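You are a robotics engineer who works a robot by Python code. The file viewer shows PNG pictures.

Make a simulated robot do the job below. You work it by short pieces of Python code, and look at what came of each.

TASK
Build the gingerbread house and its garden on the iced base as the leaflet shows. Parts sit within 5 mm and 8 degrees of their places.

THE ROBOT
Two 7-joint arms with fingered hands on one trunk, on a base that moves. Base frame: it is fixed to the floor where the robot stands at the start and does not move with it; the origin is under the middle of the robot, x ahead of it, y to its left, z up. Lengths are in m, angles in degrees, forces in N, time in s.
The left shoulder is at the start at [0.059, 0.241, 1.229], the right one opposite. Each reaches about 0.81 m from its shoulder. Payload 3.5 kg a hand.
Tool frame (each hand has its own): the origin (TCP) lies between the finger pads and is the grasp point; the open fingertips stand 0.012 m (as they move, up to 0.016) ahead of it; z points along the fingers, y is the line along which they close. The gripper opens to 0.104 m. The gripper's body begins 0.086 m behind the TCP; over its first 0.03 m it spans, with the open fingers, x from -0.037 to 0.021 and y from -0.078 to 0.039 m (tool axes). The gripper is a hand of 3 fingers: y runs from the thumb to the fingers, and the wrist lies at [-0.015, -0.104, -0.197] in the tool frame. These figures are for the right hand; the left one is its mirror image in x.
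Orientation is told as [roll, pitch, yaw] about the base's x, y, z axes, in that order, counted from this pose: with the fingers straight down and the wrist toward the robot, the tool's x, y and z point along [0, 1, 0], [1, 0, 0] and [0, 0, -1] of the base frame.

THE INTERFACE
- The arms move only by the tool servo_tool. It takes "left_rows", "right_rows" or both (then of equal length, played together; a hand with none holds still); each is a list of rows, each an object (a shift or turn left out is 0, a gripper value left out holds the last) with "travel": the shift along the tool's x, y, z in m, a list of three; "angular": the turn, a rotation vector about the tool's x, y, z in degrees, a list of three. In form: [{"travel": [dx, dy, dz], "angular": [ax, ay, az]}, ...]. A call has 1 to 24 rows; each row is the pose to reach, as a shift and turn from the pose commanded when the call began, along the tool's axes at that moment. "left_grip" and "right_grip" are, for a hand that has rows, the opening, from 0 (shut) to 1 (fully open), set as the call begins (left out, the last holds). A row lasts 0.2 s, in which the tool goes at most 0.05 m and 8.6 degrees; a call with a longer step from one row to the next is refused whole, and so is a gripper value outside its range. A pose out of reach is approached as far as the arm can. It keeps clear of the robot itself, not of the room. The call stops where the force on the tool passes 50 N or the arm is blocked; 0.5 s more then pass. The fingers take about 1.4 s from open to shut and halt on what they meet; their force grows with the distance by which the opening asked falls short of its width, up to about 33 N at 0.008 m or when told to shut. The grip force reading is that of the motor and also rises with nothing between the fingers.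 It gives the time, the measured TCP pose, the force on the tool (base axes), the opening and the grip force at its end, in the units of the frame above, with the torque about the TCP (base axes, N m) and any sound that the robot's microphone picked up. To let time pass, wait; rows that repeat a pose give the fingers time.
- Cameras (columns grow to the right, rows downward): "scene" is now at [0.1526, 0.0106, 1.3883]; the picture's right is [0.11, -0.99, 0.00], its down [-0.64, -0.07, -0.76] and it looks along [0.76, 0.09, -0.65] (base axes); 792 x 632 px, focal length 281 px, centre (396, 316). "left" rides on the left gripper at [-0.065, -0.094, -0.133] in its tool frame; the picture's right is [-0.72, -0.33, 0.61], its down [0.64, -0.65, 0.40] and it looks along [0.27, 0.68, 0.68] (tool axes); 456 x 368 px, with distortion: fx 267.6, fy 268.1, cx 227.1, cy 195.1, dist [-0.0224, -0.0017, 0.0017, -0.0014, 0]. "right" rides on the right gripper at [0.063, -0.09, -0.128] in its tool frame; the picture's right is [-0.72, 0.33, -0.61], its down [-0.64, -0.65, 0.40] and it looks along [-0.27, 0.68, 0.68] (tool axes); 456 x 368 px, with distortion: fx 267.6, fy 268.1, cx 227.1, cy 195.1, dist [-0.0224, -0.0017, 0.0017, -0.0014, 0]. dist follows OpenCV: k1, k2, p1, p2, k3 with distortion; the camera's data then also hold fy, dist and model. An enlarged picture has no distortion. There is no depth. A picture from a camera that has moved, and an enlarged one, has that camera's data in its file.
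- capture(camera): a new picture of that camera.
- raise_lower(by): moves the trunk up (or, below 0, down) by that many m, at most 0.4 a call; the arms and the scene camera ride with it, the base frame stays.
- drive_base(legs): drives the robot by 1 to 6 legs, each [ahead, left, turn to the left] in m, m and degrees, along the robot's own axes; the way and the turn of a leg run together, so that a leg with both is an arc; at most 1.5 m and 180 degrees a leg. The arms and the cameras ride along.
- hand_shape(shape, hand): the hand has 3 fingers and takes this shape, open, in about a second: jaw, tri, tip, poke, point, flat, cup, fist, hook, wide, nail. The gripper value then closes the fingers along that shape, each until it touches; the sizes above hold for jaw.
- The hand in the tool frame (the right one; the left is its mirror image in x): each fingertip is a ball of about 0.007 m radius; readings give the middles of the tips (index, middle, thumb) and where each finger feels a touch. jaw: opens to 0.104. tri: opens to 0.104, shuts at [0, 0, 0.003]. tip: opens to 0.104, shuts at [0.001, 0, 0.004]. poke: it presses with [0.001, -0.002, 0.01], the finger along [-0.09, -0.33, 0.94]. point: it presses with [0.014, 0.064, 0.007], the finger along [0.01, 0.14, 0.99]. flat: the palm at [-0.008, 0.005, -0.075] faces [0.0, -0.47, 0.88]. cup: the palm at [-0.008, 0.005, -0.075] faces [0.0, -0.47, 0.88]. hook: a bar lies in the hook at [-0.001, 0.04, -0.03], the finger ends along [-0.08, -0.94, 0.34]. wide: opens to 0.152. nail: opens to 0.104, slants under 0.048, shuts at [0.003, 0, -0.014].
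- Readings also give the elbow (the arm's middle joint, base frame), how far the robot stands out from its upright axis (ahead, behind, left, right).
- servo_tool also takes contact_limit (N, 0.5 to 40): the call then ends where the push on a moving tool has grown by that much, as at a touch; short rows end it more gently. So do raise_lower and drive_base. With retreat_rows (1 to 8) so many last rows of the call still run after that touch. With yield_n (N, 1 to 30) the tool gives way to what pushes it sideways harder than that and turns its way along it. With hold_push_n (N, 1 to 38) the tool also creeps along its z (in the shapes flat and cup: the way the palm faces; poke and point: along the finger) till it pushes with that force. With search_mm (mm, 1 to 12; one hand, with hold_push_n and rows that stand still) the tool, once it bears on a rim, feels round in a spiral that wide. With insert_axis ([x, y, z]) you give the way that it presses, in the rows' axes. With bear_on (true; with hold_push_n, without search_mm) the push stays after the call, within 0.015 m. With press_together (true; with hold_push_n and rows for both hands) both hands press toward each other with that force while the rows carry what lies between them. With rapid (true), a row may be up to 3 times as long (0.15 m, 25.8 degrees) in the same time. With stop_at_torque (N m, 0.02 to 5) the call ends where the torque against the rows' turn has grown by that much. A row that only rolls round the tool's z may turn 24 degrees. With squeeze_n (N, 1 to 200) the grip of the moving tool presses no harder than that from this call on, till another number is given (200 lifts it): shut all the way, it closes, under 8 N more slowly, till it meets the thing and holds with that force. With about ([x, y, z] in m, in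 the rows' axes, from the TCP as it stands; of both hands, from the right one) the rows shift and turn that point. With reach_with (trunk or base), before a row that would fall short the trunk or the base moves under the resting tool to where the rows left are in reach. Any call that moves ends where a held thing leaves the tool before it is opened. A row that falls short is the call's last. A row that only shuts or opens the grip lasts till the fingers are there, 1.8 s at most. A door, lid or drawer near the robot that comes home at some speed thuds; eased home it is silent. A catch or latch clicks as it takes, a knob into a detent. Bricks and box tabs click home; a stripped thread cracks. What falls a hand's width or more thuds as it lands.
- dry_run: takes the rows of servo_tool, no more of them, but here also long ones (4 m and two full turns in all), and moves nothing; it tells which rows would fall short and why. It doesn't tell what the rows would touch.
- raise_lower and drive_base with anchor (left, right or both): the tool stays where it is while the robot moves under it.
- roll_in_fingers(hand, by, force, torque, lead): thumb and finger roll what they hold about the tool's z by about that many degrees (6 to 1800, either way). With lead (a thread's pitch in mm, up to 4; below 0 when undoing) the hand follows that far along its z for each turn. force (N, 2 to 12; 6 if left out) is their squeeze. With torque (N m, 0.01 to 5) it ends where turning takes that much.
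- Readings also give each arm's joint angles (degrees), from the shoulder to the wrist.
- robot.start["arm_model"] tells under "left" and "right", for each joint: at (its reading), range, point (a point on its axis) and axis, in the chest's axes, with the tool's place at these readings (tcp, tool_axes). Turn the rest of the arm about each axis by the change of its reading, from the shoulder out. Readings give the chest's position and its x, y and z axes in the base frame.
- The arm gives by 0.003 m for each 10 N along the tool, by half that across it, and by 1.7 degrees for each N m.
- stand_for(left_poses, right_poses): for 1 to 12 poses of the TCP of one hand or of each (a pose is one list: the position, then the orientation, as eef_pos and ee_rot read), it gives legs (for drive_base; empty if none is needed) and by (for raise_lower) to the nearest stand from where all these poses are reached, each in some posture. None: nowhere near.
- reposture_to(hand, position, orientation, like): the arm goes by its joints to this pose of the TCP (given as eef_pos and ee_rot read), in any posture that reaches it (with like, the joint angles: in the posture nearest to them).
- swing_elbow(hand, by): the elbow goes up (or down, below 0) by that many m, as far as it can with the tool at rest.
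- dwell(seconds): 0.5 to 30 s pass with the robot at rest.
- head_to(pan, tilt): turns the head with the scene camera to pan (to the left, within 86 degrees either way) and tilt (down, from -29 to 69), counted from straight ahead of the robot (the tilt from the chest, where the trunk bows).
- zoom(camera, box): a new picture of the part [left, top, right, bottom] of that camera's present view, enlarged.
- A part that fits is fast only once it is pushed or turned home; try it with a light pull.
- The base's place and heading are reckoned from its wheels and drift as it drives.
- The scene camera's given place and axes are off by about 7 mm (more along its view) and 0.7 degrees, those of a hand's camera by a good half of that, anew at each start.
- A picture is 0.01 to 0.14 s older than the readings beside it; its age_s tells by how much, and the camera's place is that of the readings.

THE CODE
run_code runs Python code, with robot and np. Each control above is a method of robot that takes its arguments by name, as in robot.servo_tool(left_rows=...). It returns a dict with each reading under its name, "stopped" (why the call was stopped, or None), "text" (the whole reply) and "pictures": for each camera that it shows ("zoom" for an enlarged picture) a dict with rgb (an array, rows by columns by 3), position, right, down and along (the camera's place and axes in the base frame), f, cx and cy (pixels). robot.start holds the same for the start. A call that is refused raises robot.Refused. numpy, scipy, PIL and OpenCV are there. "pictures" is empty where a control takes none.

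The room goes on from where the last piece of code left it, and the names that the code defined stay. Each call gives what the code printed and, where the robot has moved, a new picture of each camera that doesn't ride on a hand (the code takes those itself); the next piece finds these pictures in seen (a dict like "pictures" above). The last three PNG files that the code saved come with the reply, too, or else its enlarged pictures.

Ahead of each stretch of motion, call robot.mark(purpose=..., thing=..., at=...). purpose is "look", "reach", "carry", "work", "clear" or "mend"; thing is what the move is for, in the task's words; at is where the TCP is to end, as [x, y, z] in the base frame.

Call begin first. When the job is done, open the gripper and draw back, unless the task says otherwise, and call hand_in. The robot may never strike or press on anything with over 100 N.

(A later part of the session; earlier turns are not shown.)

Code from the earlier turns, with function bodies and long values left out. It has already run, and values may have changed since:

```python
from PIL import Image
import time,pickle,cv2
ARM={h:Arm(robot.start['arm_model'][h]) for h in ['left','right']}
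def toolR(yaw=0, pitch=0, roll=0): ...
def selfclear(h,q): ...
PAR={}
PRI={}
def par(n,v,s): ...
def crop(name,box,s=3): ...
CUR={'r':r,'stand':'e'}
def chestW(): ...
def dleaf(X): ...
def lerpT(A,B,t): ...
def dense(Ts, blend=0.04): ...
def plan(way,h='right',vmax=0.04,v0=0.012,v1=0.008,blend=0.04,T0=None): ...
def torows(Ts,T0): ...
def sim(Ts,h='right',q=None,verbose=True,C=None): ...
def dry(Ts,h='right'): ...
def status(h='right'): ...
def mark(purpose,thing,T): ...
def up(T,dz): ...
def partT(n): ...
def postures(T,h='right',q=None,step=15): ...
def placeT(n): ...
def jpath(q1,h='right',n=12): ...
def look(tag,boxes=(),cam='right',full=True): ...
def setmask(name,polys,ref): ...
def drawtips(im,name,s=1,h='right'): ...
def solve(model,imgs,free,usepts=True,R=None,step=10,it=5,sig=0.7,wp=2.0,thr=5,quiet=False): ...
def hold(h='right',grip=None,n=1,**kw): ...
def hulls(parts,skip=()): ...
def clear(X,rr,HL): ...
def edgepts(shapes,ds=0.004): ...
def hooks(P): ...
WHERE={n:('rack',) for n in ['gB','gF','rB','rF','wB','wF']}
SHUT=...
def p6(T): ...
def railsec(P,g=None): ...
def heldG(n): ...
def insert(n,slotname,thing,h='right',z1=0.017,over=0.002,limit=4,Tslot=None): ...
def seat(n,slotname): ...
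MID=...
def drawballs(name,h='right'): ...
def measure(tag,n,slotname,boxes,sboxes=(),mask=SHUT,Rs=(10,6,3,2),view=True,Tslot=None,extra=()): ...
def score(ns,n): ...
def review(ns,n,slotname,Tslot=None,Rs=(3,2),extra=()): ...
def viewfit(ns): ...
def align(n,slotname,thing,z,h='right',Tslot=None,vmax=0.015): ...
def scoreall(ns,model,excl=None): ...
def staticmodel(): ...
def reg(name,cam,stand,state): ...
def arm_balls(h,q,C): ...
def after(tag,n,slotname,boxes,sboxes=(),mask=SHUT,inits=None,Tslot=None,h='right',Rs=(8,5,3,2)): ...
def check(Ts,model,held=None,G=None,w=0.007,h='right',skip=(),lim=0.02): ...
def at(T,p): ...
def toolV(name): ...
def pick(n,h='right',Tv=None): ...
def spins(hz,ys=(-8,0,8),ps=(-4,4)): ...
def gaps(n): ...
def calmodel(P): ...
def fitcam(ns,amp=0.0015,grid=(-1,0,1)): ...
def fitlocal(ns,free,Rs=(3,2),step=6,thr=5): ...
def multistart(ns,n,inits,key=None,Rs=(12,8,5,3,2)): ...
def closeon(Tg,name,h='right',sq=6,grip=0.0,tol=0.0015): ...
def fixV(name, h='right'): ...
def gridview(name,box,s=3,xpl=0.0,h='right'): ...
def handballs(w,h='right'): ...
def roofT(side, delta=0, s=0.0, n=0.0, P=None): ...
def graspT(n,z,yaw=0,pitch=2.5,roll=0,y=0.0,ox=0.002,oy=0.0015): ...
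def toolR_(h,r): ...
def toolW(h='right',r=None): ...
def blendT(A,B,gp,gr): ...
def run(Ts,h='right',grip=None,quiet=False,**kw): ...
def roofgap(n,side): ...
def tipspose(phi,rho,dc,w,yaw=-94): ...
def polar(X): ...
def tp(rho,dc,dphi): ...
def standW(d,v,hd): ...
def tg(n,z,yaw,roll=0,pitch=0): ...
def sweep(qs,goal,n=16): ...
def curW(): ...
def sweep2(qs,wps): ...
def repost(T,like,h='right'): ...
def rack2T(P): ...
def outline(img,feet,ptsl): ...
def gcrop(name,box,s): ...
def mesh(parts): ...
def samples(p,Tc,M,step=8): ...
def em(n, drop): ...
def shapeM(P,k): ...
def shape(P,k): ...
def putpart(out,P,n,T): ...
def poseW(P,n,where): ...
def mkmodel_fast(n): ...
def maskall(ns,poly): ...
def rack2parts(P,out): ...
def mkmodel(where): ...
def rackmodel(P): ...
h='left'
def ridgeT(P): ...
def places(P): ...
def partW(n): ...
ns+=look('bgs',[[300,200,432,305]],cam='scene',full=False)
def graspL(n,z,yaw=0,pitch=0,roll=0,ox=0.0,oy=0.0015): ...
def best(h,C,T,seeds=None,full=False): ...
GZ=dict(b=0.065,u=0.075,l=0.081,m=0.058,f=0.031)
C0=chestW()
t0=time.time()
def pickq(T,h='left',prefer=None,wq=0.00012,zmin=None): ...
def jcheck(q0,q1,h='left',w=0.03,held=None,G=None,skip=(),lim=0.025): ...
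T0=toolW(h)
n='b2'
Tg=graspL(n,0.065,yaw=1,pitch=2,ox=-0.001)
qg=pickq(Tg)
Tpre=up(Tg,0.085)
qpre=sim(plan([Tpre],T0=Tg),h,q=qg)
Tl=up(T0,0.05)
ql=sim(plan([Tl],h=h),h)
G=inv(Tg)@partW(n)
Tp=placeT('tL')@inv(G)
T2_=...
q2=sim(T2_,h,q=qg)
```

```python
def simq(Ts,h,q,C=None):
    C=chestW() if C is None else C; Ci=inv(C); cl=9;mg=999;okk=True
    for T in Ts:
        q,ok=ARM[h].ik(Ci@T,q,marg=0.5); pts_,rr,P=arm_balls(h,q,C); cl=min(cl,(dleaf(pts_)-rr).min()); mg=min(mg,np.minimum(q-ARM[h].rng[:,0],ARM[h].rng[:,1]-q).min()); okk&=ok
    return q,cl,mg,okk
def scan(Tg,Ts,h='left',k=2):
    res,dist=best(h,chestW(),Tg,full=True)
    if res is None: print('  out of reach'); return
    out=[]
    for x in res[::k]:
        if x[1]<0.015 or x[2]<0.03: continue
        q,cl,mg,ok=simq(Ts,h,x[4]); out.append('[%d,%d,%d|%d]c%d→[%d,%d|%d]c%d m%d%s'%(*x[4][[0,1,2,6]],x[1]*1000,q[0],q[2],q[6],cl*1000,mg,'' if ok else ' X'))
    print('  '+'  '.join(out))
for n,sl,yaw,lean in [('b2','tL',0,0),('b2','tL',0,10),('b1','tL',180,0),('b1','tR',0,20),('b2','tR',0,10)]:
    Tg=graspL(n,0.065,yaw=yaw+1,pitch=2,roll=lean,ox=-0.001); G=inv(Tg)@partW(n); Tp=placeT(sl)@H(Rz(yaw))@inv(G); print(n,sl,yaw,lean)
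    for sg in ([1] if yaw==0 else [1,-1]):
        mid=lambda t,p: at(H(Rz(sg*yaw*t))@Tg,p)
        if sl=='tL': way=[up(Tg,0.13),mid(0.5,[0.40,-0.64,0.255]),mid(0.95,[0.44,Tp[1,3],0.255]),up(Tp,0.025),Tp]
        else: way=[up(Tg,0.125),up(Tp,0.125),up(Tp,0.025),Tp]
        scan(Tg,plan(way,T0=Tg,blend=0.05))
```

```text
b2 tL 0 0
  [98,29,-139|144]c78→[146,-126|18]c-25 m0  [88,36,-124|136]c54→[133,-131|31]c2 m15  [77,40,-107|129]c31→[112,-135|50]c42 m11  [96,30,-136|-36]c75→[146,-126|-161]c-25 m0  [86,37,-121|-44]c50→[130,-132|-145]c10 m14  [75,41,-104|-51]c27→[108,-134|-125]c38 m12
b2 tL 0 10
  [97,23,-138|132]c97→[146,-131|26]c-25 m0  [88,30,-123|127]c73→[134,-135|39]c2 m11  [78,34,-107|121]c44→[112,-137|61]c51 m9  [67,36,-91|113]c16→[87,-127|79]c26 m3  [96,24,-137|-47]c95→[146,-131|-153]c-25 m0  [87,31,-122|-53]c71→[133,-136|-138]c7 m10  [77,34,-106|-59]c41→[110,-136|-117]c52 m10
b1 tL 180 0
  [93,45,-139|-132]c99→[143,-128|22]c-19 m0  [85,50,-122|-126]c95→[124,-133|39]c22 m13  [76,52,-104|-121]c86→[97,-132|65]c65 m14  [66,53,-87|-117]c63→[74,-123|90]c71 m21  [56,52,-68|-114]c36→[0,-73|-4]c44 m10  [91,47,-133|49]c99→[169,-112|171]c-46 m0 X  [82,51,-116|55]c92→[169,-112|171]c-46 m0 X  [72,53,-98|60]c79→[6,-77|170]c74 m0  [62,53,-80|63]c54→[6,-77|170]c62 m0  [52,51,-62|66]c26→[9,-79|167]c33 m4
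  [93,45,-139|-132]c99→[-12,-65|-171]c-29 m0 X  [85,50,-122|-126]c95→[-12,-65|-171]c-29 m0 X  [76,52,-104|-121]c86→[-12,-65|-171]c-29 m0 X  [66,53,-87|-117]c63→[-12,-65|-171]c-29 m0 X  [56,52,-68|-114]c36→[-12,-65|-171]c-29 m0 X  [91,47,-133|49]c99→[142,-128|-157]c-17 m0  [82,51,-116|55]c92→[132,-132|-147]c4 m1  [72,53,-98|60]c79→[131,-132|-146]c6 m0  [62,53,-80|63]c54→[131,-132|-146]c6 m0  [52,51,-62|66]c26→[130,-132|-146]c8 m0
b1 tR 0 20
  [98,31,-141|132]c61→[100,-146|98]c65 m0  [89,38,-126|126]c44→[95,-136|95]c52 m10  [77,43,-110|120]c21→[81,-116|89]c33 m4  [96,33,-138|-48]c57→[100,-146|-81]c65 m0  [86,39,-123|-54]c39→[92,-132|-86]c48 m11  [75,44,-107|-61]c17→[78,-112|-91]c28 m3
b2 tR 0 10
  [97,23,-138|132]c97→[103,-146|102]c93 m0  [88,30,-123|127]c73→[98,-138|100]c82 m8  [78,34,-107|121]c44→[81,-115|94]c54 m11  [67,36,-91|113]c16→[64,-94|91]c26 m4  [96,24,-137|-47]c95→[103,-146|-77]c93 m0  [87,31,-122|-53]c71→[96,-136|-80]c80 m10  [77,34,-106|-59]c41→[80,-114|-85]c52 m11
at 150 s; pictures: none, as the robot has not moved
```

```python
n='b1'; Tg=graspL(n,0.065,yaw=181,pitch=2,ox=-0.001); T0=toolW(h)
Ts=plan([up(T0,0.05),at(lerpT(T0,Tg,0.6),[0.31,-0.70,0.215]),up(Tg,0.10),up(Tg,0.0)],h=h,blend=[0.02,0.08,0.04],v0=0.006,v1=0.004); q=sim(Ts,h); check(Ts,mkmodel(WHERE),w=0.03,h=h,lim=0.025)
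G=inv(Tg)@partW(n); Tp=placeT('tL')@H(Rz(180))@inv(G)
mid=lambda t,p: at(H(Rz(180*t))@Tg,p)
T2_=plan([up(Tg,0.13),mid(0.45,[0.32,-0.66,0.255]),mid(0.95,[0.44,Tp[1,3],0.255]),up(Tp,0.025)],T0=Tg,blend=[0.04,0.06,0.05],v0=0.005,vmax=0.045); q2=sim(T2_,h,q=q); check(T2_,mkmodel(WHERE),shape(PAR,'b'),G,h=h,skip=[n],lim=0.03); sim(plan([Tp],T0=T2_[-1]),h,q=q2)
```

```text
sim rows 19 ok True leaf 0.063 self 0.150 margin 13 q [  66.   53.  -86.   67.  119.  -82. -117.] elbow [ 0.223 -0.556  0.387]
near: 0 h10k | 16 h15b1 | 17 h11b1 | 18 h11b1
sim rows 31 ok True leaf 0.068 self 0.151 margin 20 q [-19. 110. -63.  85. 137.  17.  22.] elbow [ 0.206 -0.401  0.547]
near: 0 p2hold | 1 p22hold | 20 p27k | 21 p27k | 22 p28k | 27 p26rB | 28 p25rB | 29 p27stL | 30 p14stL
sim rows 2 ok True leaf 0.109 self 0.190 margin 24 q [-23. 106. -59.  82. 140.  17.  18.] elbow [ 0.209 -0.397  0.524]
at 150 s; pictures: none, as the robot has not moved
```

```python
mark('reach','tree, lower half',Tg); r=run(Ts,h)
ns=look('bh',[[110,120,420,368],[170,190,320,311]],cam=h,full=False); maskall(ns,MID); ns+=look('bhs',[[410,280,542,385]],cam='scene',full=False)
fitcam(ns,amp=0.002); print('err',p6(inv(Tg)@toolV(ns[0]))); viewfit(ns)
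```

```text
t 153.7 stop: None | pos [ 0.2121 -0.7771  0.0812] eul [  0.   -2.  179.7] F [0.2 0.2 0.2] M [-0.01  0.02 -0.04] w 0.0284 gf 0.0 | q [  66.   53.  -86.   67.  119.  -83. -117.] elbow [ 0.222 -0.557  0.385] leaf 0.061
    left joints allow a turn about the tool's z of: [80.0, -70.0]
j_bh_left [203, 202, 197, 196] [ 0.6 -1.4 -0.2] [0.07 0.05 0.08]
j_bhs_scene [561] [-0.2  0.   0.2] [-0.01  0.08 -0.09]
err [ 0.03  1.6   0.56  0.   -0.01  0.17]
at 154 s; pictures: scene, o.png
```

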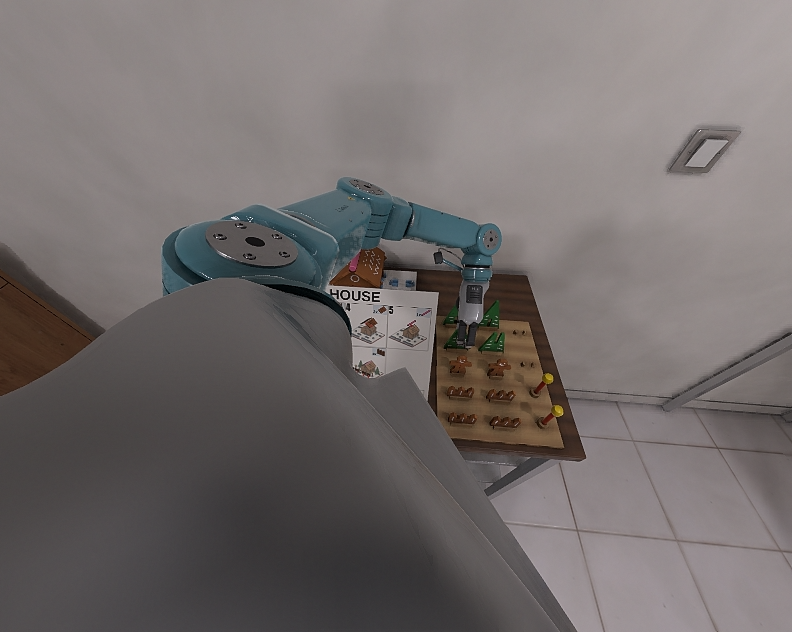

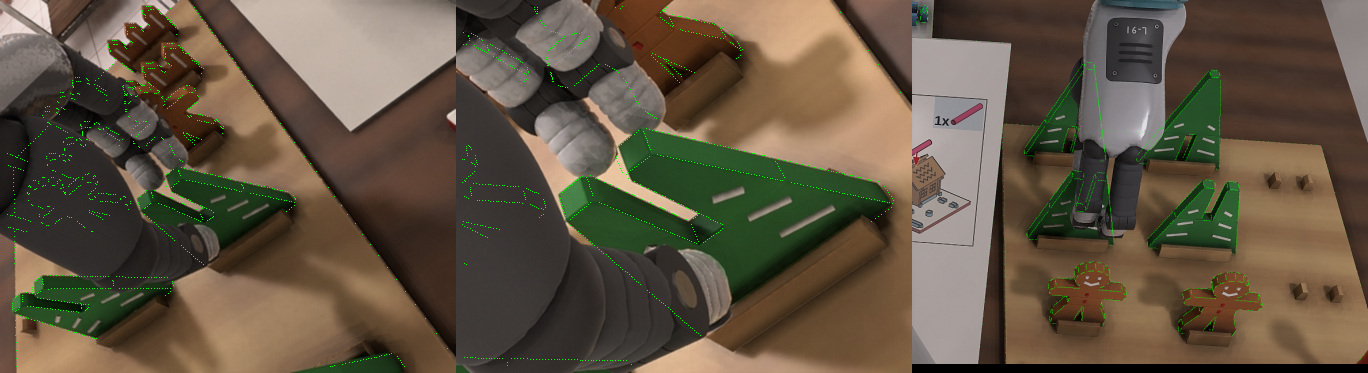

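```python
Tv=closeon(Tg,ns[0],h=h,sq=6,tol=0.002)
G=pick('b1',h,Tv=Tv); Tc_=toolW(h); TtL=placeT('tL')@H(Rz(180)); Tp=TtL@inv(G)
def ok_grip(h): return CUR['r'][h+'_grasp_force']>3.5 and h+'_touch' in CUR['r']['text']
mid=lambda t,p: at(H(Rz(180*t))@Tc_,p)
Ts=plan([up(Tc_,0.13),mid(0.5,[0.38,-0.65,0.255]),mid(0.95,[0.44,Tp[1,3],0.255]),up(Tp,0.025)],h=h,blend=[0.04,0.06,0.05],v0=0.005,vmax=0.045); sim(Ts,h); sim(Ts[:20],h); check(Ts,mkmodel(WHERE),shape(PAR,'b'),G,h=h,skip=['b1'],lim=0.025); dry(Ts,h)
```

```text
t 155.3 stop: None | pos [ 0.2121 -0.7773  0.0811] eul [  0.   -2.  179.8] F [-0.5 -0.6  0.6] M [-0.01  0.   -0.02] w 0.0 gf 5.8 | q [  66.   53.  -86.   67.  119.  -83. -117.] elbow [ 0.222 -0.557  0.385] leaf 0.061
    left_touch: [[-0.0051, 0.0018, 0.004], [0.0108, 0.0003, 0.0037], [-0.0009, -0.0068, 0.0017]] | left joints allow a turn about the tool's z of: [80.0, -70.0]
[[-0.0056, 0.0059, 0.0038], [0.0115, 0.0058, 0.0046], [0.0003, -0.0062, 0.0032]]
sim rows 31 ok True leaf 0.066 self 0.152 margin 21 q [  66.  109. -113.   84.   43.  -16.   83.] elbow [ 0.148 -0.306  0.5  ]
sim rows 20 ok True leaf 0.066 self 0.152 margin 25 q [ 70. 114. -83.  96. 119. -39. -33.] elbow [ 0.134 -0.295  0.518]
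near: 0 p2hold | 1 p22hold | 30 p14stL
dry: every row is in reach
at 155 s; pictures: scene
```

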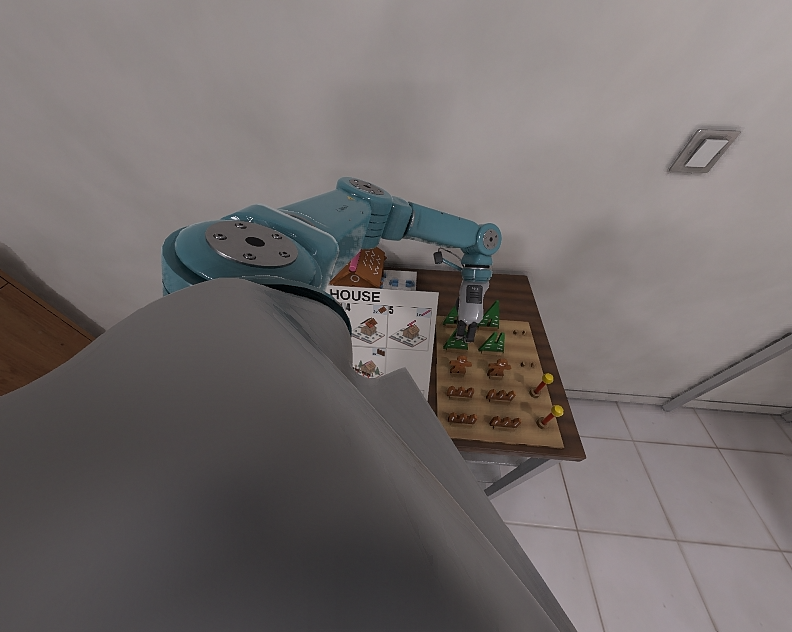

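```python
Ts=plan([up(Tc_,0.045),mid(0.15,Tc_[:3,3]+[0.0,0.01,0.14]),mid(0.5,[0.38,-0.65,0.255]),mid(0.88,[0.44,Tp[1,3],0.255]),up(Tp,0.11)],h=h,blend=[0.02,0.04,0.06,0.04],v0=0.007,v1=0.012,vmax=0.049); q=sim(Ts,h); check(Ts,mkmodel(WHERE),shape(PAR,'b'),G,h=h,skip=['b1'],lim=0.025)
if len(Ts)<=26:
    mark('carry','tree, lower half',Tp); r=run(Ts,h); WHERE['b1']=('hand',toolW(h)@G)
    sim(plan([Tp],h=h),h)
    PRI['h_b1'][1][:]=[.008,.005,.004,5,10,10]
    ns=after('bi','b1','tL',[[110,120,420,368],[170,190,320,311]],[[270,200,402,305]],mask=SHUT,inits=[np.zeros(6)]+spins(0.061,ys=(-6,6),ps=(-5,0,5)),h=h,Rs=(12,8,5,3,2),Tslot=TtL)
```

```text
sim rows 26 ok True leaf 0.066 self 0.152 margin 22 q [ -2. 122. -74.  92. 124.  10.  32.] elbow [ 0.176 -0.395  0.612]
near: 0 p4hold
t 161.5 stop: None | pos [ 0.4521 -0.3758  0.195 ] eul [-0.  -2.1 -0.4] F [ 0.1 -0.  -0.4] M [-0.02 -0.03 -0.03] w 0.0 gf 6.8 | q [ -4. 122. -74.  92. 121.  10.  36.] elbow [ 0.178 -0.399  0.612] leaf 0.155
    left_touch: [[-0.0063, 0.0016, 0.0043], [0.0108, -0.0005, 0.0042], [0.0026, -0.006, 0.0046]] | left joints allow a turn about the tool's z of: [0.0, -120.0]
sim rows 5 ok True leaf 0.110 self 0.179 margin 27 q [-25. 106. -58.  81. 137.  18.  22.] elbow [ 0.21  -0.401  0.523]
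j_bi_left [236, 236, 235, 235] [-1.1 -0.7 -0.2] [ 0.05 -0.08  0.03]
j_bis_scene [491] [ 0.5  0.2 -0.5] [-0.    0.04 -0.09]
starts [271, 104, 101, 81, 58]
{'bi_0': '295:0.13', 'bi_1': '156:0.37', 'bis_0': '716:0.19'}
h_b1 [-9.8  1.8  1. ] [-0.1  7.7  1.2]; 
part in slot frame [-10.62   1.67 111.36  -0.1    7.77   1.14]
at 162 s; pictures: scene, o.png
```

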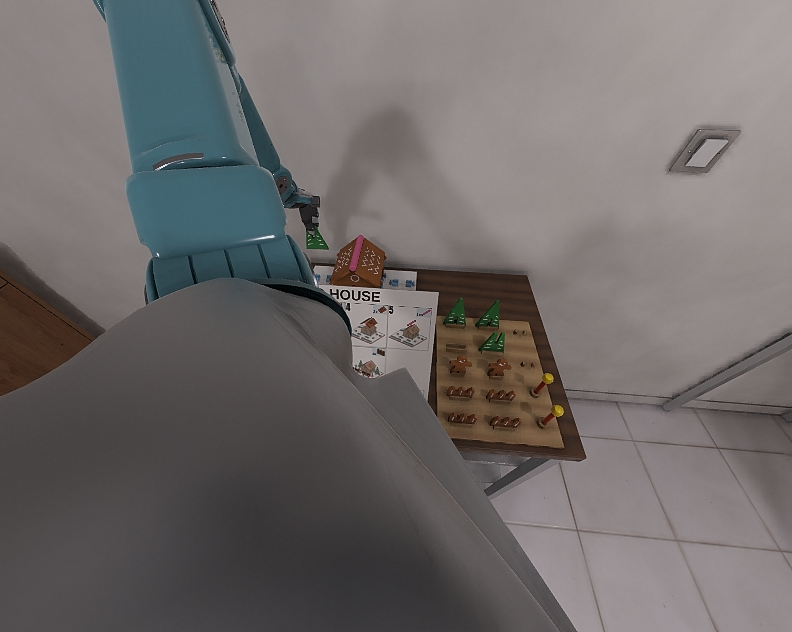

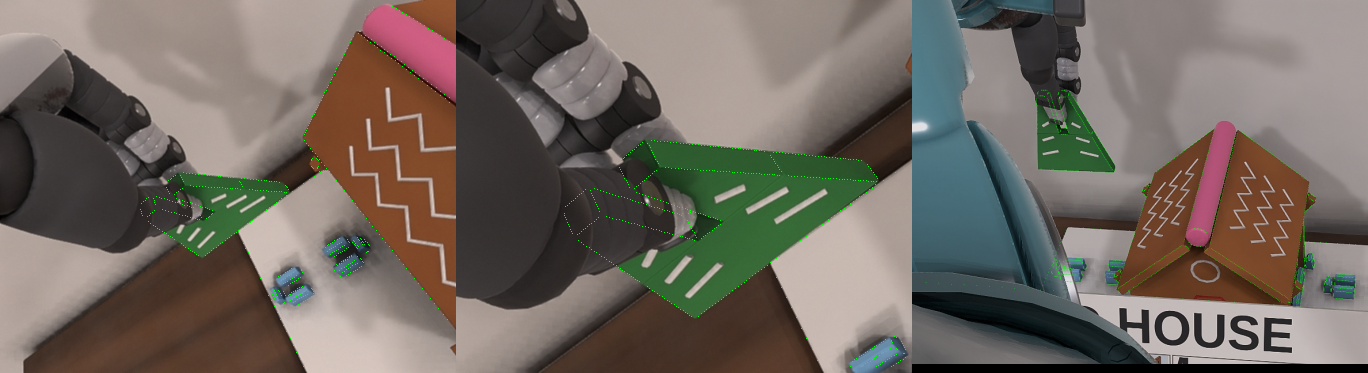

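```python
r=align('b1','tL','tree, lower half',0.018,h=h,Tslot=TtL,vmax=0.025)
BX=[[110,120,420,368],[190,190,370,335]]
ns=after('bj','b1','tL',BX,[[270,200,402,305]],mask=SHUT,inits=[np.zeros(6)]+spins(0.061,ys=(-4,4),ps=(-4,4)),h=h,Rs=(10,6,3,2),Tslot=TtL)
```

```text
sim rows 6 ok True leaf 0.129 self 0.179 margin 26 q [ 17. 104. -81.  77. 112.  -5.  31.] elbow [ 0.187 -0.357  0.523]
t 163.2 stop: None | pos [ 0.4512 -0.3738  0.1032] eul [ 0.   5.8 -1.6] F [-0.1  0.7 -1.7] M [-0.02 -0.03 -0.01] w 0.0 gf 5.8 | q [ 18. 104. -82.  77. 112.  -6.  30.] elbow [ 0.186 -0.357  0.523] leaf 0.131
    left_touch: [[-0.0053, 0.0013, 0.0045], [0.0105, -0.0002, 0.0049], [0.0025, -0.0057, 0.0032]] | left joints allow a turn about the tool's z of: [0.0, 0.0]
j_bj_left [267, 266, 251, 184] [-1.9 -0.3 -0. ] [ 0.12 -0.04 -0.06]
j_bjs_scene [487] [ 0.2  0.2 -0.5] [-0.01  0.05 -0.1 ]
starts [248, 248, 248, 138, 131]
{'bj_0': '234:0.15', 'bj_1': '270:0.25', 'bjs_0': '687:0.20'}
h_b1 [-9.1  0.3  0.6] [-0.6  7.9  1.6]; 
part in slot frame [-0.25 -1.76 18.99 -0.63  0.09  0.3 ]
at 163 s; pictures: scene, o.png
```

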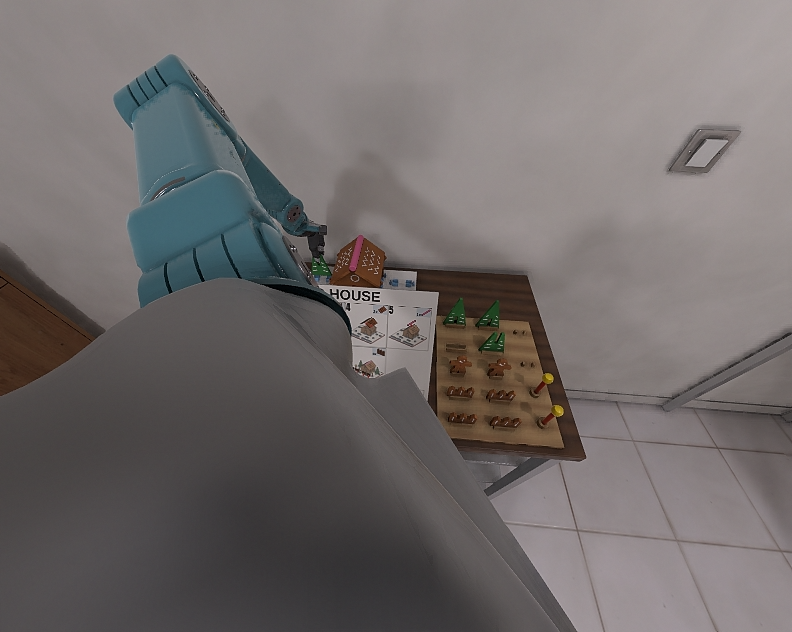

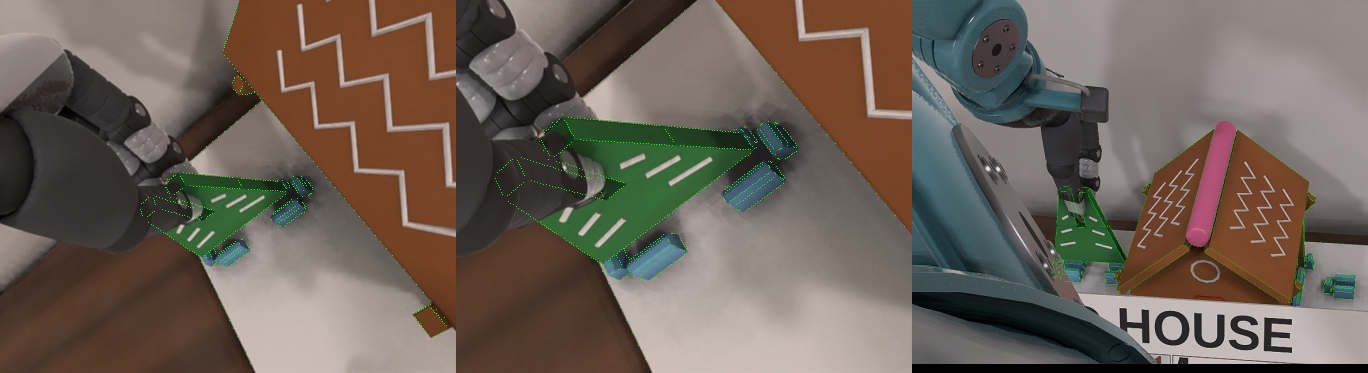

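```python
r=insert('b1','tL','tree, lower half',h=h,z1=0.014,limit=3.5,Tslot=TtL,over=0.0015)
PRI['h_b1']=(PAR['h_b1'].copy(),PRI['h_b1'][1])
ns=after('bk','b1','tL',BX,[[270,200,402,305]],mask=SHUT,inits=[np.zeros(6)]+spins(0.061,ys=(-4,4),ps=(-4,4)),h=h,Rs=(10,6,3,2),Tslot=TtL)
```

```text
sim rows 5 ok True leaf 0.119 self 0.193 margin 43 q [ 24. 101. -87.  74. 116.  -5.  25.] elbow [ 0.188 -0.354  0.503]
t 165.0 stop: stopped in row 5 (left hand): the force on the tool changed by as much as was asked; the commanded pose now lies on the row's line, as far along as the tool got | pos [ 0.4495 -0.3757  0.0841] eul [-0.6  5.9 -1.9] F [-1.3 -0.9  0.6] M [ 0.02 -0.01  0.03] w 0.0 gf 6.3 | q [ 21. 101. -85.  74. 114.  -5.  28.] elbow [ 0.188 -0.356  0.506] leaf 0.121
    left_touch: [[-0.0064, 0.0002, 0.0038], [0.0112, 0.0002, 0.0041], [0.0027, -0.0066, 0.0042]] | left joints allow a turn about the tool's z of: [0.0, 0.0] | stopped in row 5 (left hand): the force on the tool changed by as much as was asked; the commanded pose now lies on the row's line, as far along as the tool got
by arm: part in slot frame [ 1.56  0.93 -0.15 -0.01 -0.01  0.08]
j_bk_left [273, 272, 272, 167] [-1.  -1.1 -0.2] [ 0.11 -0.02 -0.  ]
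j_bks_scene [460] [ 0.4  0.1 -0.5] [-0.01  0.04 -0.09]
starts [171, 171, 171, 170, 170]
{'bk_0': '229:0.20', 'bk_1': '230:0.31', 'bks_0': '642:0.19'}
h_b1 [-11.   -1.    1.7] [-0.9  9.1  0.8]; 
part in slot frame [-0.53 -0.37  0.6  -0.2   1.21 -0.66]
at 165 s; pictures: scene, o.png
```

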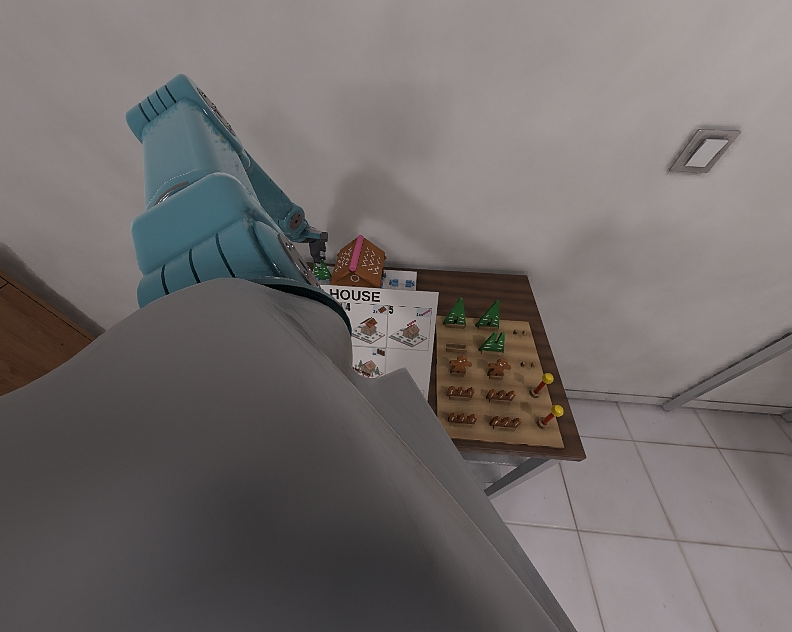

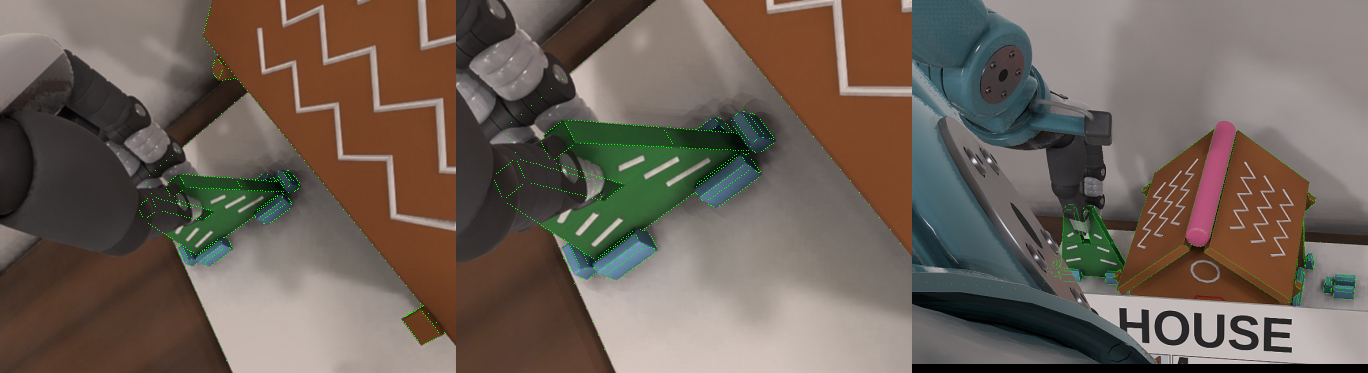

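```python
T0=toolW(h); mark('clear','tree, lower half',up(T0,0.1)); r=run([T0,T0],h,grip=0.3)
def settle(tag,n,slotname,boxes,sboxes=(),extra=(),inits=None,h='left',mask=MID,sig=[.001,.001,.0005,.5,5,1.5]):
    par('q_'+n,[0]*6,sig); WHERE[n]=('base',slotname)
    ns=look(tag,boxes,cam=h,full=False); maskall(ns,mask); ns+=look(tag+'s',sboxes,cam='scene',full=False) if sboxes else []
    fitcam(ns); multistart(ns,n,inits or [np.zeros(6),[0,0,0,0,5,0],[0,0,0,0,-5,0]],key='q_'+n,Rs=(8,5,3,2)); fitlocal(ns,['q_'+n]+list(extra)); viewfit(ns); return ns
ns=settle('bl','b1','tL',BX,[[270,200,402,305]])
T0=toolW(h)
for yaw,lean in [(1,10),(181,0)]:
    Tg=graspL('b2',0.065,yaw=yaw,pitch=-3,roll=lean,ox=-0.0005); print(yaw)
    mid=lambda t,p: at(H(Rz(-(yaw-1)*t))@graspL('b2',0.065,yaw=1,pitch=-3,roll=lean*t),p)
    Ts=plan([up(T0,0.11),mid(0.15,[0.42,-0.5,0.215]),mid(0.7,[0.30,-0.8,0.2]),up(Tg,0.09),Tg],h=h,blend=[0.04,0.06,0.08,0.04],v0=0.006,v1=0.004,vmax=0.047); q=sim(Ts,h); check(Ts,mkmodel(WHERE),w=0.03,h=h,lim=0.025)
    G=inv(Tg)@partW('b2'); Tp=placeT('tR')@H(Rz(yaw-1))@inv(G)
    mid=lambda t,p: at(H(Rz((yaw-1)*t))@Tg,p)
    T2_=plan([up(Tg,0.05),mid(0.2,Tg[:3,3]+[0,0,0.125]),mid(0.85,Tp[:3,3]+[0,0,0.125]),up(Tp,0.06),Tp],T0=Tg,blend=0.04); sim(T2_,h,q=q); check(T2_,mkmodel(WHERE),shape(PAR,'b'),G,h=h,skip=['b2'],lim=0.02)
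```

```text
t 166.8 stop: None | pos [ 0.4495 -0.3758  0.084 ] eul [-0.6  5.9 -1.8] F [ 1.  -1.  -0.6] M [-0.    0.02 -0.01] w 0.0319 gf 0.2 | q [ 21. 101. -85.  74. 114.  -5.  28.] elbow [ 0.188 -0.356  0.506] leaf 0.120
    left joints allow a turn about the tool's z of: [0.0, 0.0]
j_bl_left [217, 216, 215, 211] [-1.  -1.1 -0.1] [ 0.13  0.03 -0.  ]
j_bls_scene [495] [ 0.3  0.1 -0.5] [-0.01  0.04 -0.09]
starts [86, 86, 44]
{'bl_0': '173:0.19', 'bl_1': '151:0.24', 'bls_0': '631:0.23'}
q_b1 [0.3 0.2 0.4] [ 0.3 -0.5 -1.6]; 
1
sim rows 20 ok False leaf 0.055 self 0.121 margin 0 q [-66. 146.  -0.  96. 164.   7.  32.] elbow [ 0.206 -0.641  0.542]
near: 0 h11b1 | 1 h15b1 | 17 h14b2 | 18 h11b2 | 19 h11b2
sim rows 16 ok False leaf 0.060 self 0.121 margin 0 q [-66. 146. -28.  84. 164.   3.  34.] elbow [ 0.211 -0.629  0.542]
near: 0 p9hold | 14 p3stR | 15 p0base
181
sim rows 29 ok True leaf 0.015 self 0.112 margin 19 q [  62.   35.  -64.   49.   98.  -92. -114.] elbow [ 0.185 -0.638  0.35 ]
near: 0 h11b1 | 1 h16b1 | 26 h15b2 | 27 h11b2 | 28 h11b2
sim rows 30 ok True leaf 0.023 self 0.116 margin 22 q [ 38.  81. -64.  86.  45. -51.  85.] elbow [ 0.213 -0.409  0.425]
near: 0 p9hold | 28 p3stR | 29 p0base
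at 167 s; pictures: scene, o.png
```

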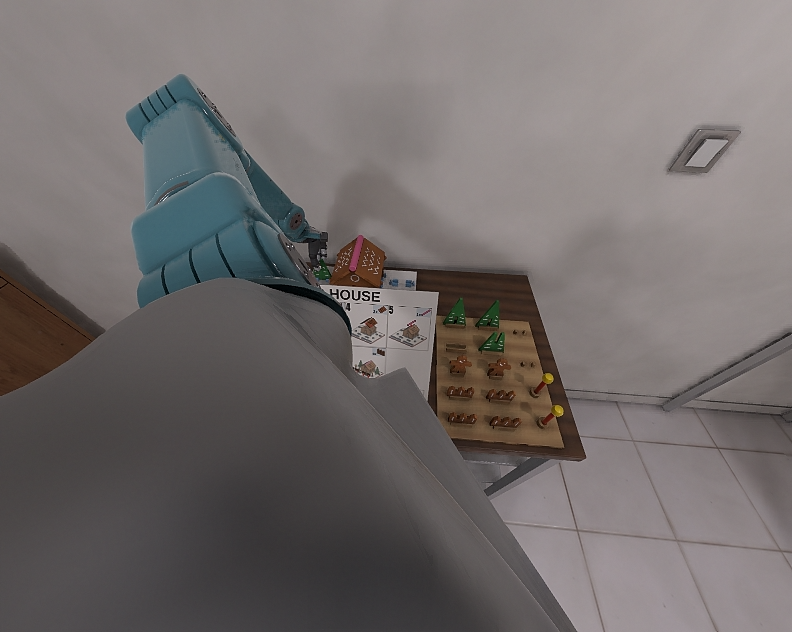

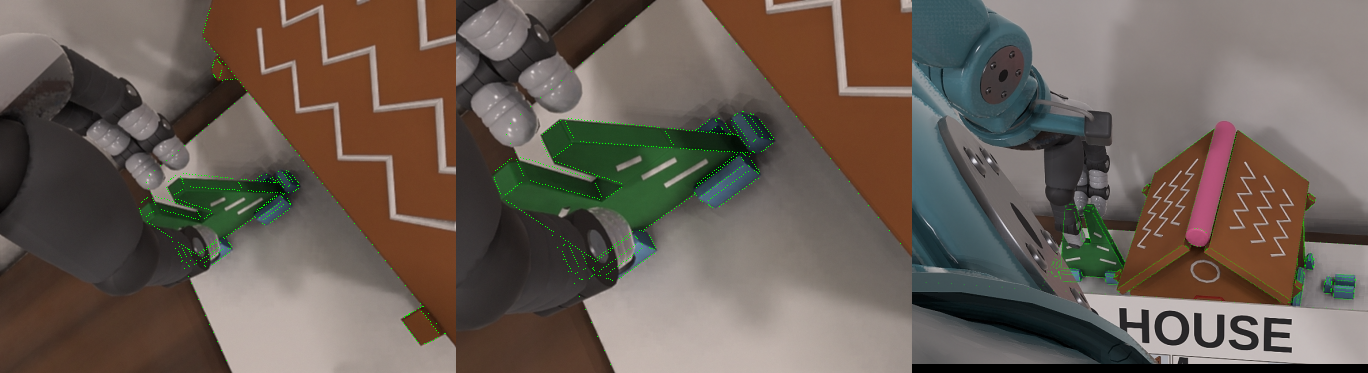

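```python
Tg=graspL('b2',0.065,yaw=1,pitch=-3,roll=10,ox=-0.0005)
qg,ok=ARM[h].ik(inv(chestW())@Tg,[84,32,-116,95,45,-85,124]); print(qg.round(),ok)
for zl,zp in [(0.13,0.12),(0.16,0.14)]:
    Tpre=up(Tg,zp); qpre=sim(plan([Tpre],T0=Tg),h,q=qg)
    Tl=up(T0,zl); ql=sim(plan([Tl],h=h),h); jcheck(ql,qpre,lim=0.04); 
    print([ (chestW()@ARM[h].fk(ql+(qpre-ql)*t)[0])[:3,3].round(2).tolist() for t in np.linspace(0,1,7)])
```

```text
[  84.   35. -114.   89.   55.  -86.  120.] True
sim rows 6 ok True leaf 0.070 self 0.120 margin 18 q [  97.   41. -109.  100.   64.  -97.  115.] elbow [ 0.215 -0.636  0.484]
sim rows 6 ok True leaf 0.127 self 0.180 margin 27 q [ 29. 120. -80.  86. 117. -18.  22.] elbow [ 0.145 -0.333  0.59 ]
joint path: leaf 0.055 mid [ 0.243 -0.667  0.064] zmin 0.062 dmax 0.449
near: 2 h16rB | 3 h-11rB | 4 h-14k | 5 h-26k | 6 h-18rF | 7 h-14rF | 8 h9gB | 9 h7sfR2 | 10 h7sfR2 | 11 h21sfR2 | 12 h25u1 | 13 h4u1 | 14 h10u1 | 15 h12u1 | 16 h23u1
[[0.45, -0.38, 0.21], [0.37, -0.47, 0.12], [0.3, -0.57, 0.07], [0.25, -0.65, 0.06], [0.22, -0.73, 0.08], [0.21, -0.8, 0.13], [0.21, -0.87, 0.2]]
sim rows 6 ok True leaf 0.071 self 0.120 margin 16 q [  99.   42. -108.  101.   65.  -99.  114.] elbow [ 0.216 -0.633  0.493]
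sim rows 7 ok True leaf 0.127 self 0.176 margin 24 q [ 31. 123. -78.  87. 118. -23.  20.] elbow [ 0.133 -0.329  0.603]
joint path: leaf 0.067 mid [ 0.25  -0.667  0.086] zmin 0.084 dmax 0.449
near: 2 h38rB | 3 h-4rB | 4 h-14k | 5 h-16k | 6 h-13rF | 7 h-12rF | 8 h11gB | 9 h30sfR2 | 10 h29sfR2 | 11 h39sfR2 | 12 h29u1 | 13 h9u1 | 14 h14u1 | 15 h17u1 | 16 h36u1
[[0.45, -0.38, 0.24], [0.38, -0.47, 0.14], [0.31, -0.56, 0.09], [0.26, -0.65, 0.08], [0.22, -0.73, 0.1], [0.21, -0.8, 0.15], [0.21, -0.87, 0.22]]
at 167 s; pictures: none, as the robot has not moved
```

```python
def simfull(Ts,h,q,C=None):
    C=chestW() if C is None else C; Ci=inv(C); cl=9;mg=999;jm=0; A=ARM[h]; s6=999
    for T in Ts:
        q1,ok=A.ik(Ci@T,q,it=25,marg=0.5)
        if not ok: return q1,-1,0,99,0
        jm=max(jm,np.abs(q1-q).max()); q=q1; pts_,rr,P=arm_balls(h,q,C); cl=min(cl,(dleaf(pts_)-rr).min(),selfclear(h,q)+0.02); mg=min(mg,np.minimum(q-A.rng[:,0],A.rng[:,1]-q).min()); s6=min(s6,abs(q[5]))
    return q,cl,mg,jm,s6
def nullshift(q,h,a):
    T=ARM[h].fk(q)[0]; nv=np.linalg.svd(ARM[h].jac(q)[3])[2][-1]; return ARM[h].ik(T,q+nv*a)[0]
def steer(mk,h='left',q0=None,N=60,amp=(40,20,20),nv=2,tail=None,seed=0,pert=10):
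    # mk(list of extra rotations for the via points) -> rows
    rng=np.random.default_rng(seed); q0=np.array(CUR['r'][h+'_joint angles']) if q0 is None else q0; res=[]
    def ev(x,qs):
        Ts=mk([Rz(a)@Ry(b)@Rx(c) for a,b,c in x]); sc=9
        for q in qs:
            qe,cl,mg,jm,s6=simfull(Ts+(tail or []),h,q); sc=min(sc,min(cl,0.06,mg/250)-0.001*max(0,jm-16))
        return sc-0.00008*np.abs(x).sum(),qe,cl,mg,jm,Ts
    for i in range(N):
        x=np.zeros((nv,3)) if i==0 else rng.uniform(-1,1,(1,3))*amp*rng.uniform(0.4,1,(nv,3))
        res.append((ev(x,[q0])[0],x))
    res.sort(key=lambda r:-r[0]); qs=[nullshift(q0,h,pert),nullshift(q0,h,-pert),q0]
    fin=sorted([(ev(x,qs),x) for s,x in res[:8]],key=lambda r:-r[0][0])
    for e,x in fin[:2]: print('score %.3f'%e[0],x.round().tolist(),'end',e[1].round(),'cl %.3f mg %.0f step %.0f rows %d'%(e[2],e[3],e[4],len(e[5])))
    return fin[0][0][5],fin[0][0][1]
def via(A,B,t,p,R=np.eye(3)): T=lerpT(A,B,t); return H(R@T[:3,:3],p)
t0=time.time()
mk=lambda R: plan([up(T0,0.045),via(T0,Tg,0.1,T0[:3,3]+[0,0,0.125],R[0]),via(T0,Tg,0.5,[0.36,-0.66,0.215],R[1]),up(Tg,0.10),Tg],h=h,blend=[0.02,0.04,0.08,0.04],v0=0.006,v1=0.004,vmax=0.045)
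Ts,q=steer(mk,amp=(50,25,25)); print(time.time()-t0); check(Ts,mkmodel(WHERE),w=0.03,h=h,lim=0.03)
```

```text
score -0.025 [[-22.0, 21.0, 6.0], [-21.0, 13.0, 4.0]] end [  53.   36.  -69.   89.   28. -103.  100.] cl -0.017 mg 0 step 14 rows 22
score -0.027 [[-48.0, -1.0, -15.0], [-37.0, -1.0, -14.0]] end [  57.   37.  -74.   89.   32. -102.  104.] cl -0.004 mg 4 step 23 rows 24
13.705843925476074
near: 0 h11b1 | 1 h15b1 | 19 h14b2 | 20 h11b2 | 21 h11b2
at 167 s; pictures: none, as the robot has not moved
```

```python
Tmid=H(toolR(-25,8,5),[0.36,-0.68,0.24])
mk=lambda R: plan([up(T0,0.045),via(T0,Tmid,0.3,T0[:3,3]+[0,0,0.125],R[0]),Tmid],h=h,blend=[0.02,0.05],v0=0.006,v1=0.012,vmax=0.045)
Ts,q=steer(mk,amp=(35,20,20),nv=1,N=25); check(Ts,mkmodel(WHERE),w=0.03,h=h,lim=0.03)
Tpre=up(Tg,0.115); qpre=sim(plan([Tpre],T0=Tg),h,q=qg); jcheck(q,qpre,lim=0.04)
```

```text
score 0.044 [[-22.0, 13.0, 8.0]] end [ 31. 100. -45. 123.  39. -60.  81.] cl 0.076 mg 21 step 25 rows 14
score 0.041 [[-16.0, 12.0, 5.0]] end [ 28. 100. -43. 123.  39. -60.  81.] cl 0.076 mg 21 step 25 rows 14
near: 0 h11b1 | 1 h15b1
sim rows 5 ok True leaf 0.072 self 0.120 margin 18 q [  96.   41. -109.  100.   63.  -97.  116.] elbow [ 0.215 -0.637  0.481]
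joint path: leaf 0.052 mid [ 0.255 -0.789  0.146] zmin 0.145 dmax 0.360
near: 6 h38u1 | 7 h24u1 | 8 h16u1 | 9 h11u1 | 10 h12u1 | 11 h16u1 | 12 h21u1 | 13 h30u1
at 167 s; pictures: none, as the robot has not moved
```

```python
Tmid=H(toolR(-25,8,5),[0.34,-0.73,0.25])
mk=lambda R: plan([up(T0,0.045),via(T0,Tmid,0.3,T0[:3,3]+[0,0,0.125],R[0]),Tmid],h=h,blend=[0.02,0.05],v0=0.006,v1=0.012,vmax=0.042)
Ts=mk([Rz(-22)@Ry(13)@Rx(8)]); q=sim(Ts,h); check(Ts,mkmodel(WHERE),w=0.03,h=h,lim=0.03)
Tpre=up(Tg,0.14); qpre=sim(plan([Tpre],T0=Tg),h,q=qg); jcheck(q,qpre,lim=0.04)
def jclear(q0,q1,h='left',w=0.03):
    C=chestW(); HL=hulls(mkmodel(WHERE)(PAR)); hp,hr=handballs(w,h); c=9
    for t in np.linspace(0,1,20):
        q=q0+(q1-q0)*t; pts_,rr,P=arm_balls(h,q,C); c=min(c,(dleaf(pts_)-rr).min(),clear(ap(C@ARM[h].fk(q)[0],hp),hr,HL)[0])
    return c
if jclear(q,qpre)>0.03:
    mark('reach','second tree, lower half',Tg); r=run(Ts,h)
    c=jclear(np.array(r['left_joint angles']),qpre); print('joint path clear',c)
    if c>0.025 and not r['stopped']:
        r=repost(Tpre,qpre,h); Ts=plan([Tg],h=h,vmax=0.03,v0=0.008,v1=0.004); qq,cl,mg,jm,s6=simfull(Ts,h,np.array(r['left_joint angles'])); print(cl,mg)
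        if cl>0.03:
            r=run(Ts,h)
            ns=look('bm',BX,cam=h,full=False); maskall(ns,MID); ns+=look('bms',[[300,200,432,305]],cam='scene',full=False)
            fitcam(ns,amp=0.002); print('err',p6(inv(Tg)@toolV(ns[0]))); fitlocal(ns,['q_b1']); viewfit(ns)
```

```text
sim rows 16 ok True leaf 0.085 self 0.180 margin 21 q [ 28.  85. -31. 123.  38. -77.  74.] elbow [ 0.211 -0.397  0.449]
near: 0 h11b1 | 1 h15b1
sim rows 6 ok True leaf 0.071 self 0.120 margin 16 q [  99.   42. -108.  101.   65.  -99.  114.] elbow [ 0.216 -0.633  0.493]
joint path: leaf 0.071 mid [ 0.231 -0.824  0.178] zmin 0.178 dmax 0.340
near: 
t 170.5 stop: None | pos [ 0.3409 -0.7295  0.2505] eul [  4.9  -8.  -25. ] F [ 0.5 -0.   1.3] M [ 0.01 -0.    0.01] w 0.0318 gf 0.0 | q [ 32.  86. -36. 123.  39. -76.  75.] elbow [ 0.211 -0.397  0.454] leaf 0.089
    left joints allow a turn about the tool's z of: [220.0, -40.0]
joint path clear 0.04822697251555613
t 173.1 stop: None | pos [ 0.2135 -0.868   0.2218] eul [10.1  3.  -0.3] F [ 0.7 -0.2  1.3] M [-0.   -0.03  0.06] w 0.0318 gf 0.0 | q [  96.   42. -104.  101.   63. -101.  113.] elbow [ 0.217 -0.631  0.484] leaf 0.145
0.05572199601745294 15.020325523883443
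t 174.8 stop: None | pos [ 0.2151 -0.8676  0.0807] eul [10.1  3.  -0.2] F [-0.4 -0.6  0.5] M [-0.02  0.01 -0.02] w 0.0318 gf 0.1 | q [  81.   36. -110.   89.   53.  -88.  118.] elbow [ 0.201 -0.651  0.413] leaf 0.055
    left joints allow a turn about the tool's z of: [80.0, -70.0]
j_bm_left [201, 200, 188, 165] [-0.1  0.3 -0.8] [ 0.05 -0.06  0.04]
j_bms_scene [247] [ 0.2 -0.   0. ] [-0.01  0.05 -0.06]
err [ 0.19  1.64  0.66  0.04  0.25 -0.  ]
{'bm_0': '237:0.35', 'bm_1': '55:0.31', 'bms_0': '334:0.28'}
q_b1 [0. 0. 0.] [ 0. -0. -0.];
at 175 s; pictures: scene, o.png
```

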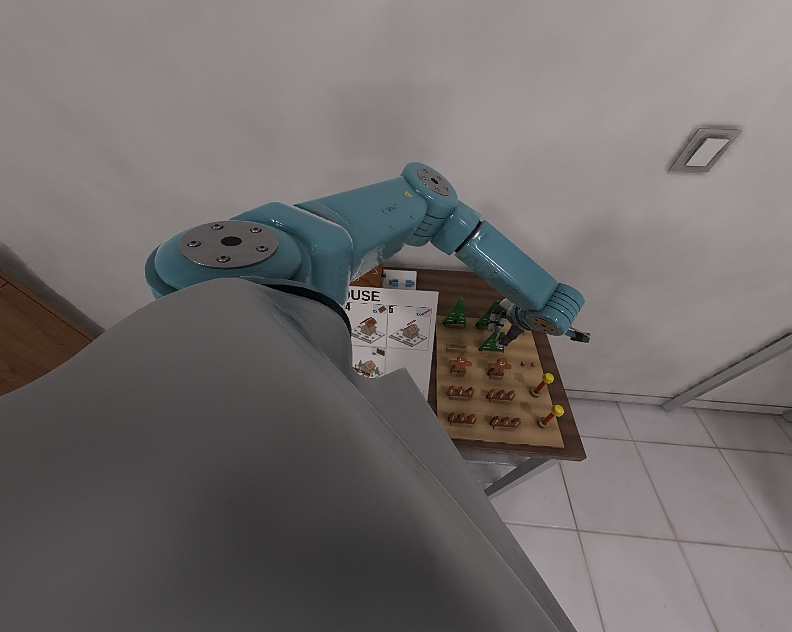

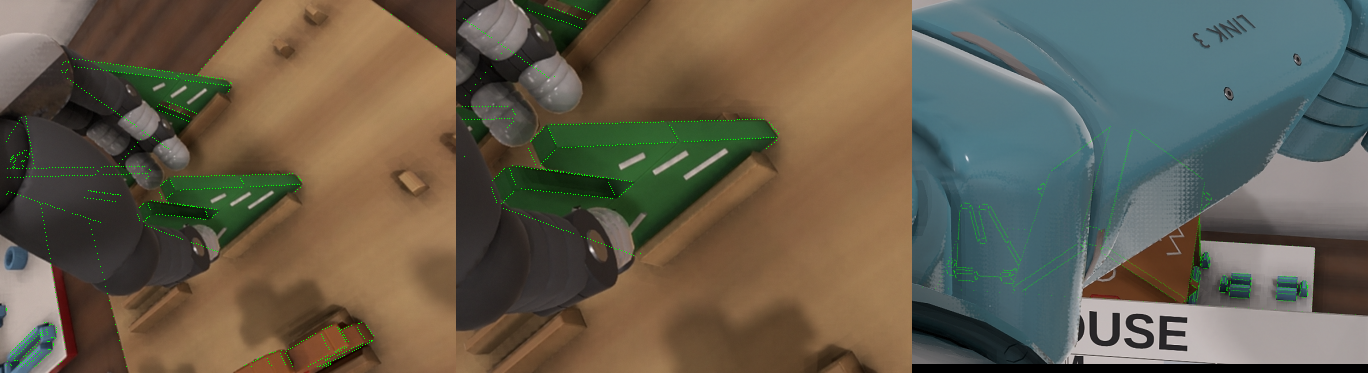

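```python
Tv=closeon(Tg,ns[0],h=h,sq=6,tol=0.002)
G=pick('b2',h,Tv=Tv); Tc_=toolW(h); TtR=placeT('tR'); Tp=TtR@inv(G)
Ts=plan([up(Tc_,0.13),at(Tp,[0.43,-0.66,0.21]),up(Tp,0.08),up(Tp,0.03)],h=h,blend=[0.04,0.05,0.02],v0=0.005,vmax=0.04); q=sim(Ts,h); check(Ts,mkmodel(WHERE),shape(PAR,'b'),G,h=h,skip=['b2'],lim=0.025)
qq,cl,mg,jm,s6=simfull(Ts,h,np.array(CUR['r']['left_joint angles']))
if ok_grip(h) and cl>0.035 and mg>5:
    mark('carry','second tree, lower half',Tp); r=run(Ts,h); WHERE['b2']=('hand',toolW(h)@G)
    PRI['h_b2'][1][:]=[.008,.005,.004,5,10,10]
    ns=after('bn','b2','tR',BX,[[330,210,462,315]],mask=SHUT,inits=[np.zeros(6)]+spins(0.061,ys=(-6,0,6),ps=(-6,0,6)),h=h,Rs=(12,8,5,3,2),Tslot=TtR)
```

```text
t 176.6 stop: None | pos [ 0.2156 -0.8674  0.0804] eul [10.1  3.1 -0.2] F [0.2 0.3 0.4] M [-0.01 -0.02 -0.02] w 0.0048 gf 5.8 | q [  81.   36. -110.   89.   53.  -88.  118.] elbow [ 0.201 -0.651  0.413] leaf 0.055
    left_touch: [[-0.0058, 0.0007, 0.0042], [0.0118, 0.0002, 0.0031], [-0.001, -0.0058, 0.0028]] | left joints allow a turn about the tool's z of: [80.0, -70.0]
[[-0.0056, 0.0059, 0.004], [0.0111, 0.0073, 0.0027], [0.0003, -0.0112, 0.003]]
sim rows 16 ok True leaf 0.060 self 0.121 margin 16 q [  88.   79. -116.   86.   50.  -60.   83.] elbow [ 0.227 -0.438  0.456]
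near: 0 h22u2 p1hold | 1 p22hold | 6 p25u1 | 15 p19stR
t 180.2 stop: None | pos [ 0.4461 -0.6255  0.1146] eul [10.2  3.1 -0.2] F [ 0.7 -0.3  0.1] M [0.01 0.01 0.01] w 0.0035 gf 6.1 | q [  86.   79. -113.   86.   50.  -60.   83.] elbow [ 0.228 -0.439  0.457] leaf 0.124
    left_touch: [[-0.0059, 0.0007, 0.004], [0.0107, 0.0004, 0.0043], [-0.0017, -0.008, 0.0027]] | left joints allow a turn about the tool's z of: [40.0, -80.0]
j_bn_left [325, 324, 323, 323] [ 0.3 -0.2  0.6] [ 0.06  0.02 -0.03]
j_bns_scene [520] [-0.3  0.1 -0. ] [ 0.01  0.08 -0.08]
starts [281, 281, 281, 281, 150]
{'bn_0': '306:0.33', 'bn_1': '400:0.43', 'bns_0': '792:0.29'}
h_b2 [-6.2 -1.4 -0.4] [-1.2  5.8 -0.9]; 
part in slot frame [-6.5  -1.31 29.95 -1.21  5.77 -0.92]
at 180 s; pictures: scene, o.png
```

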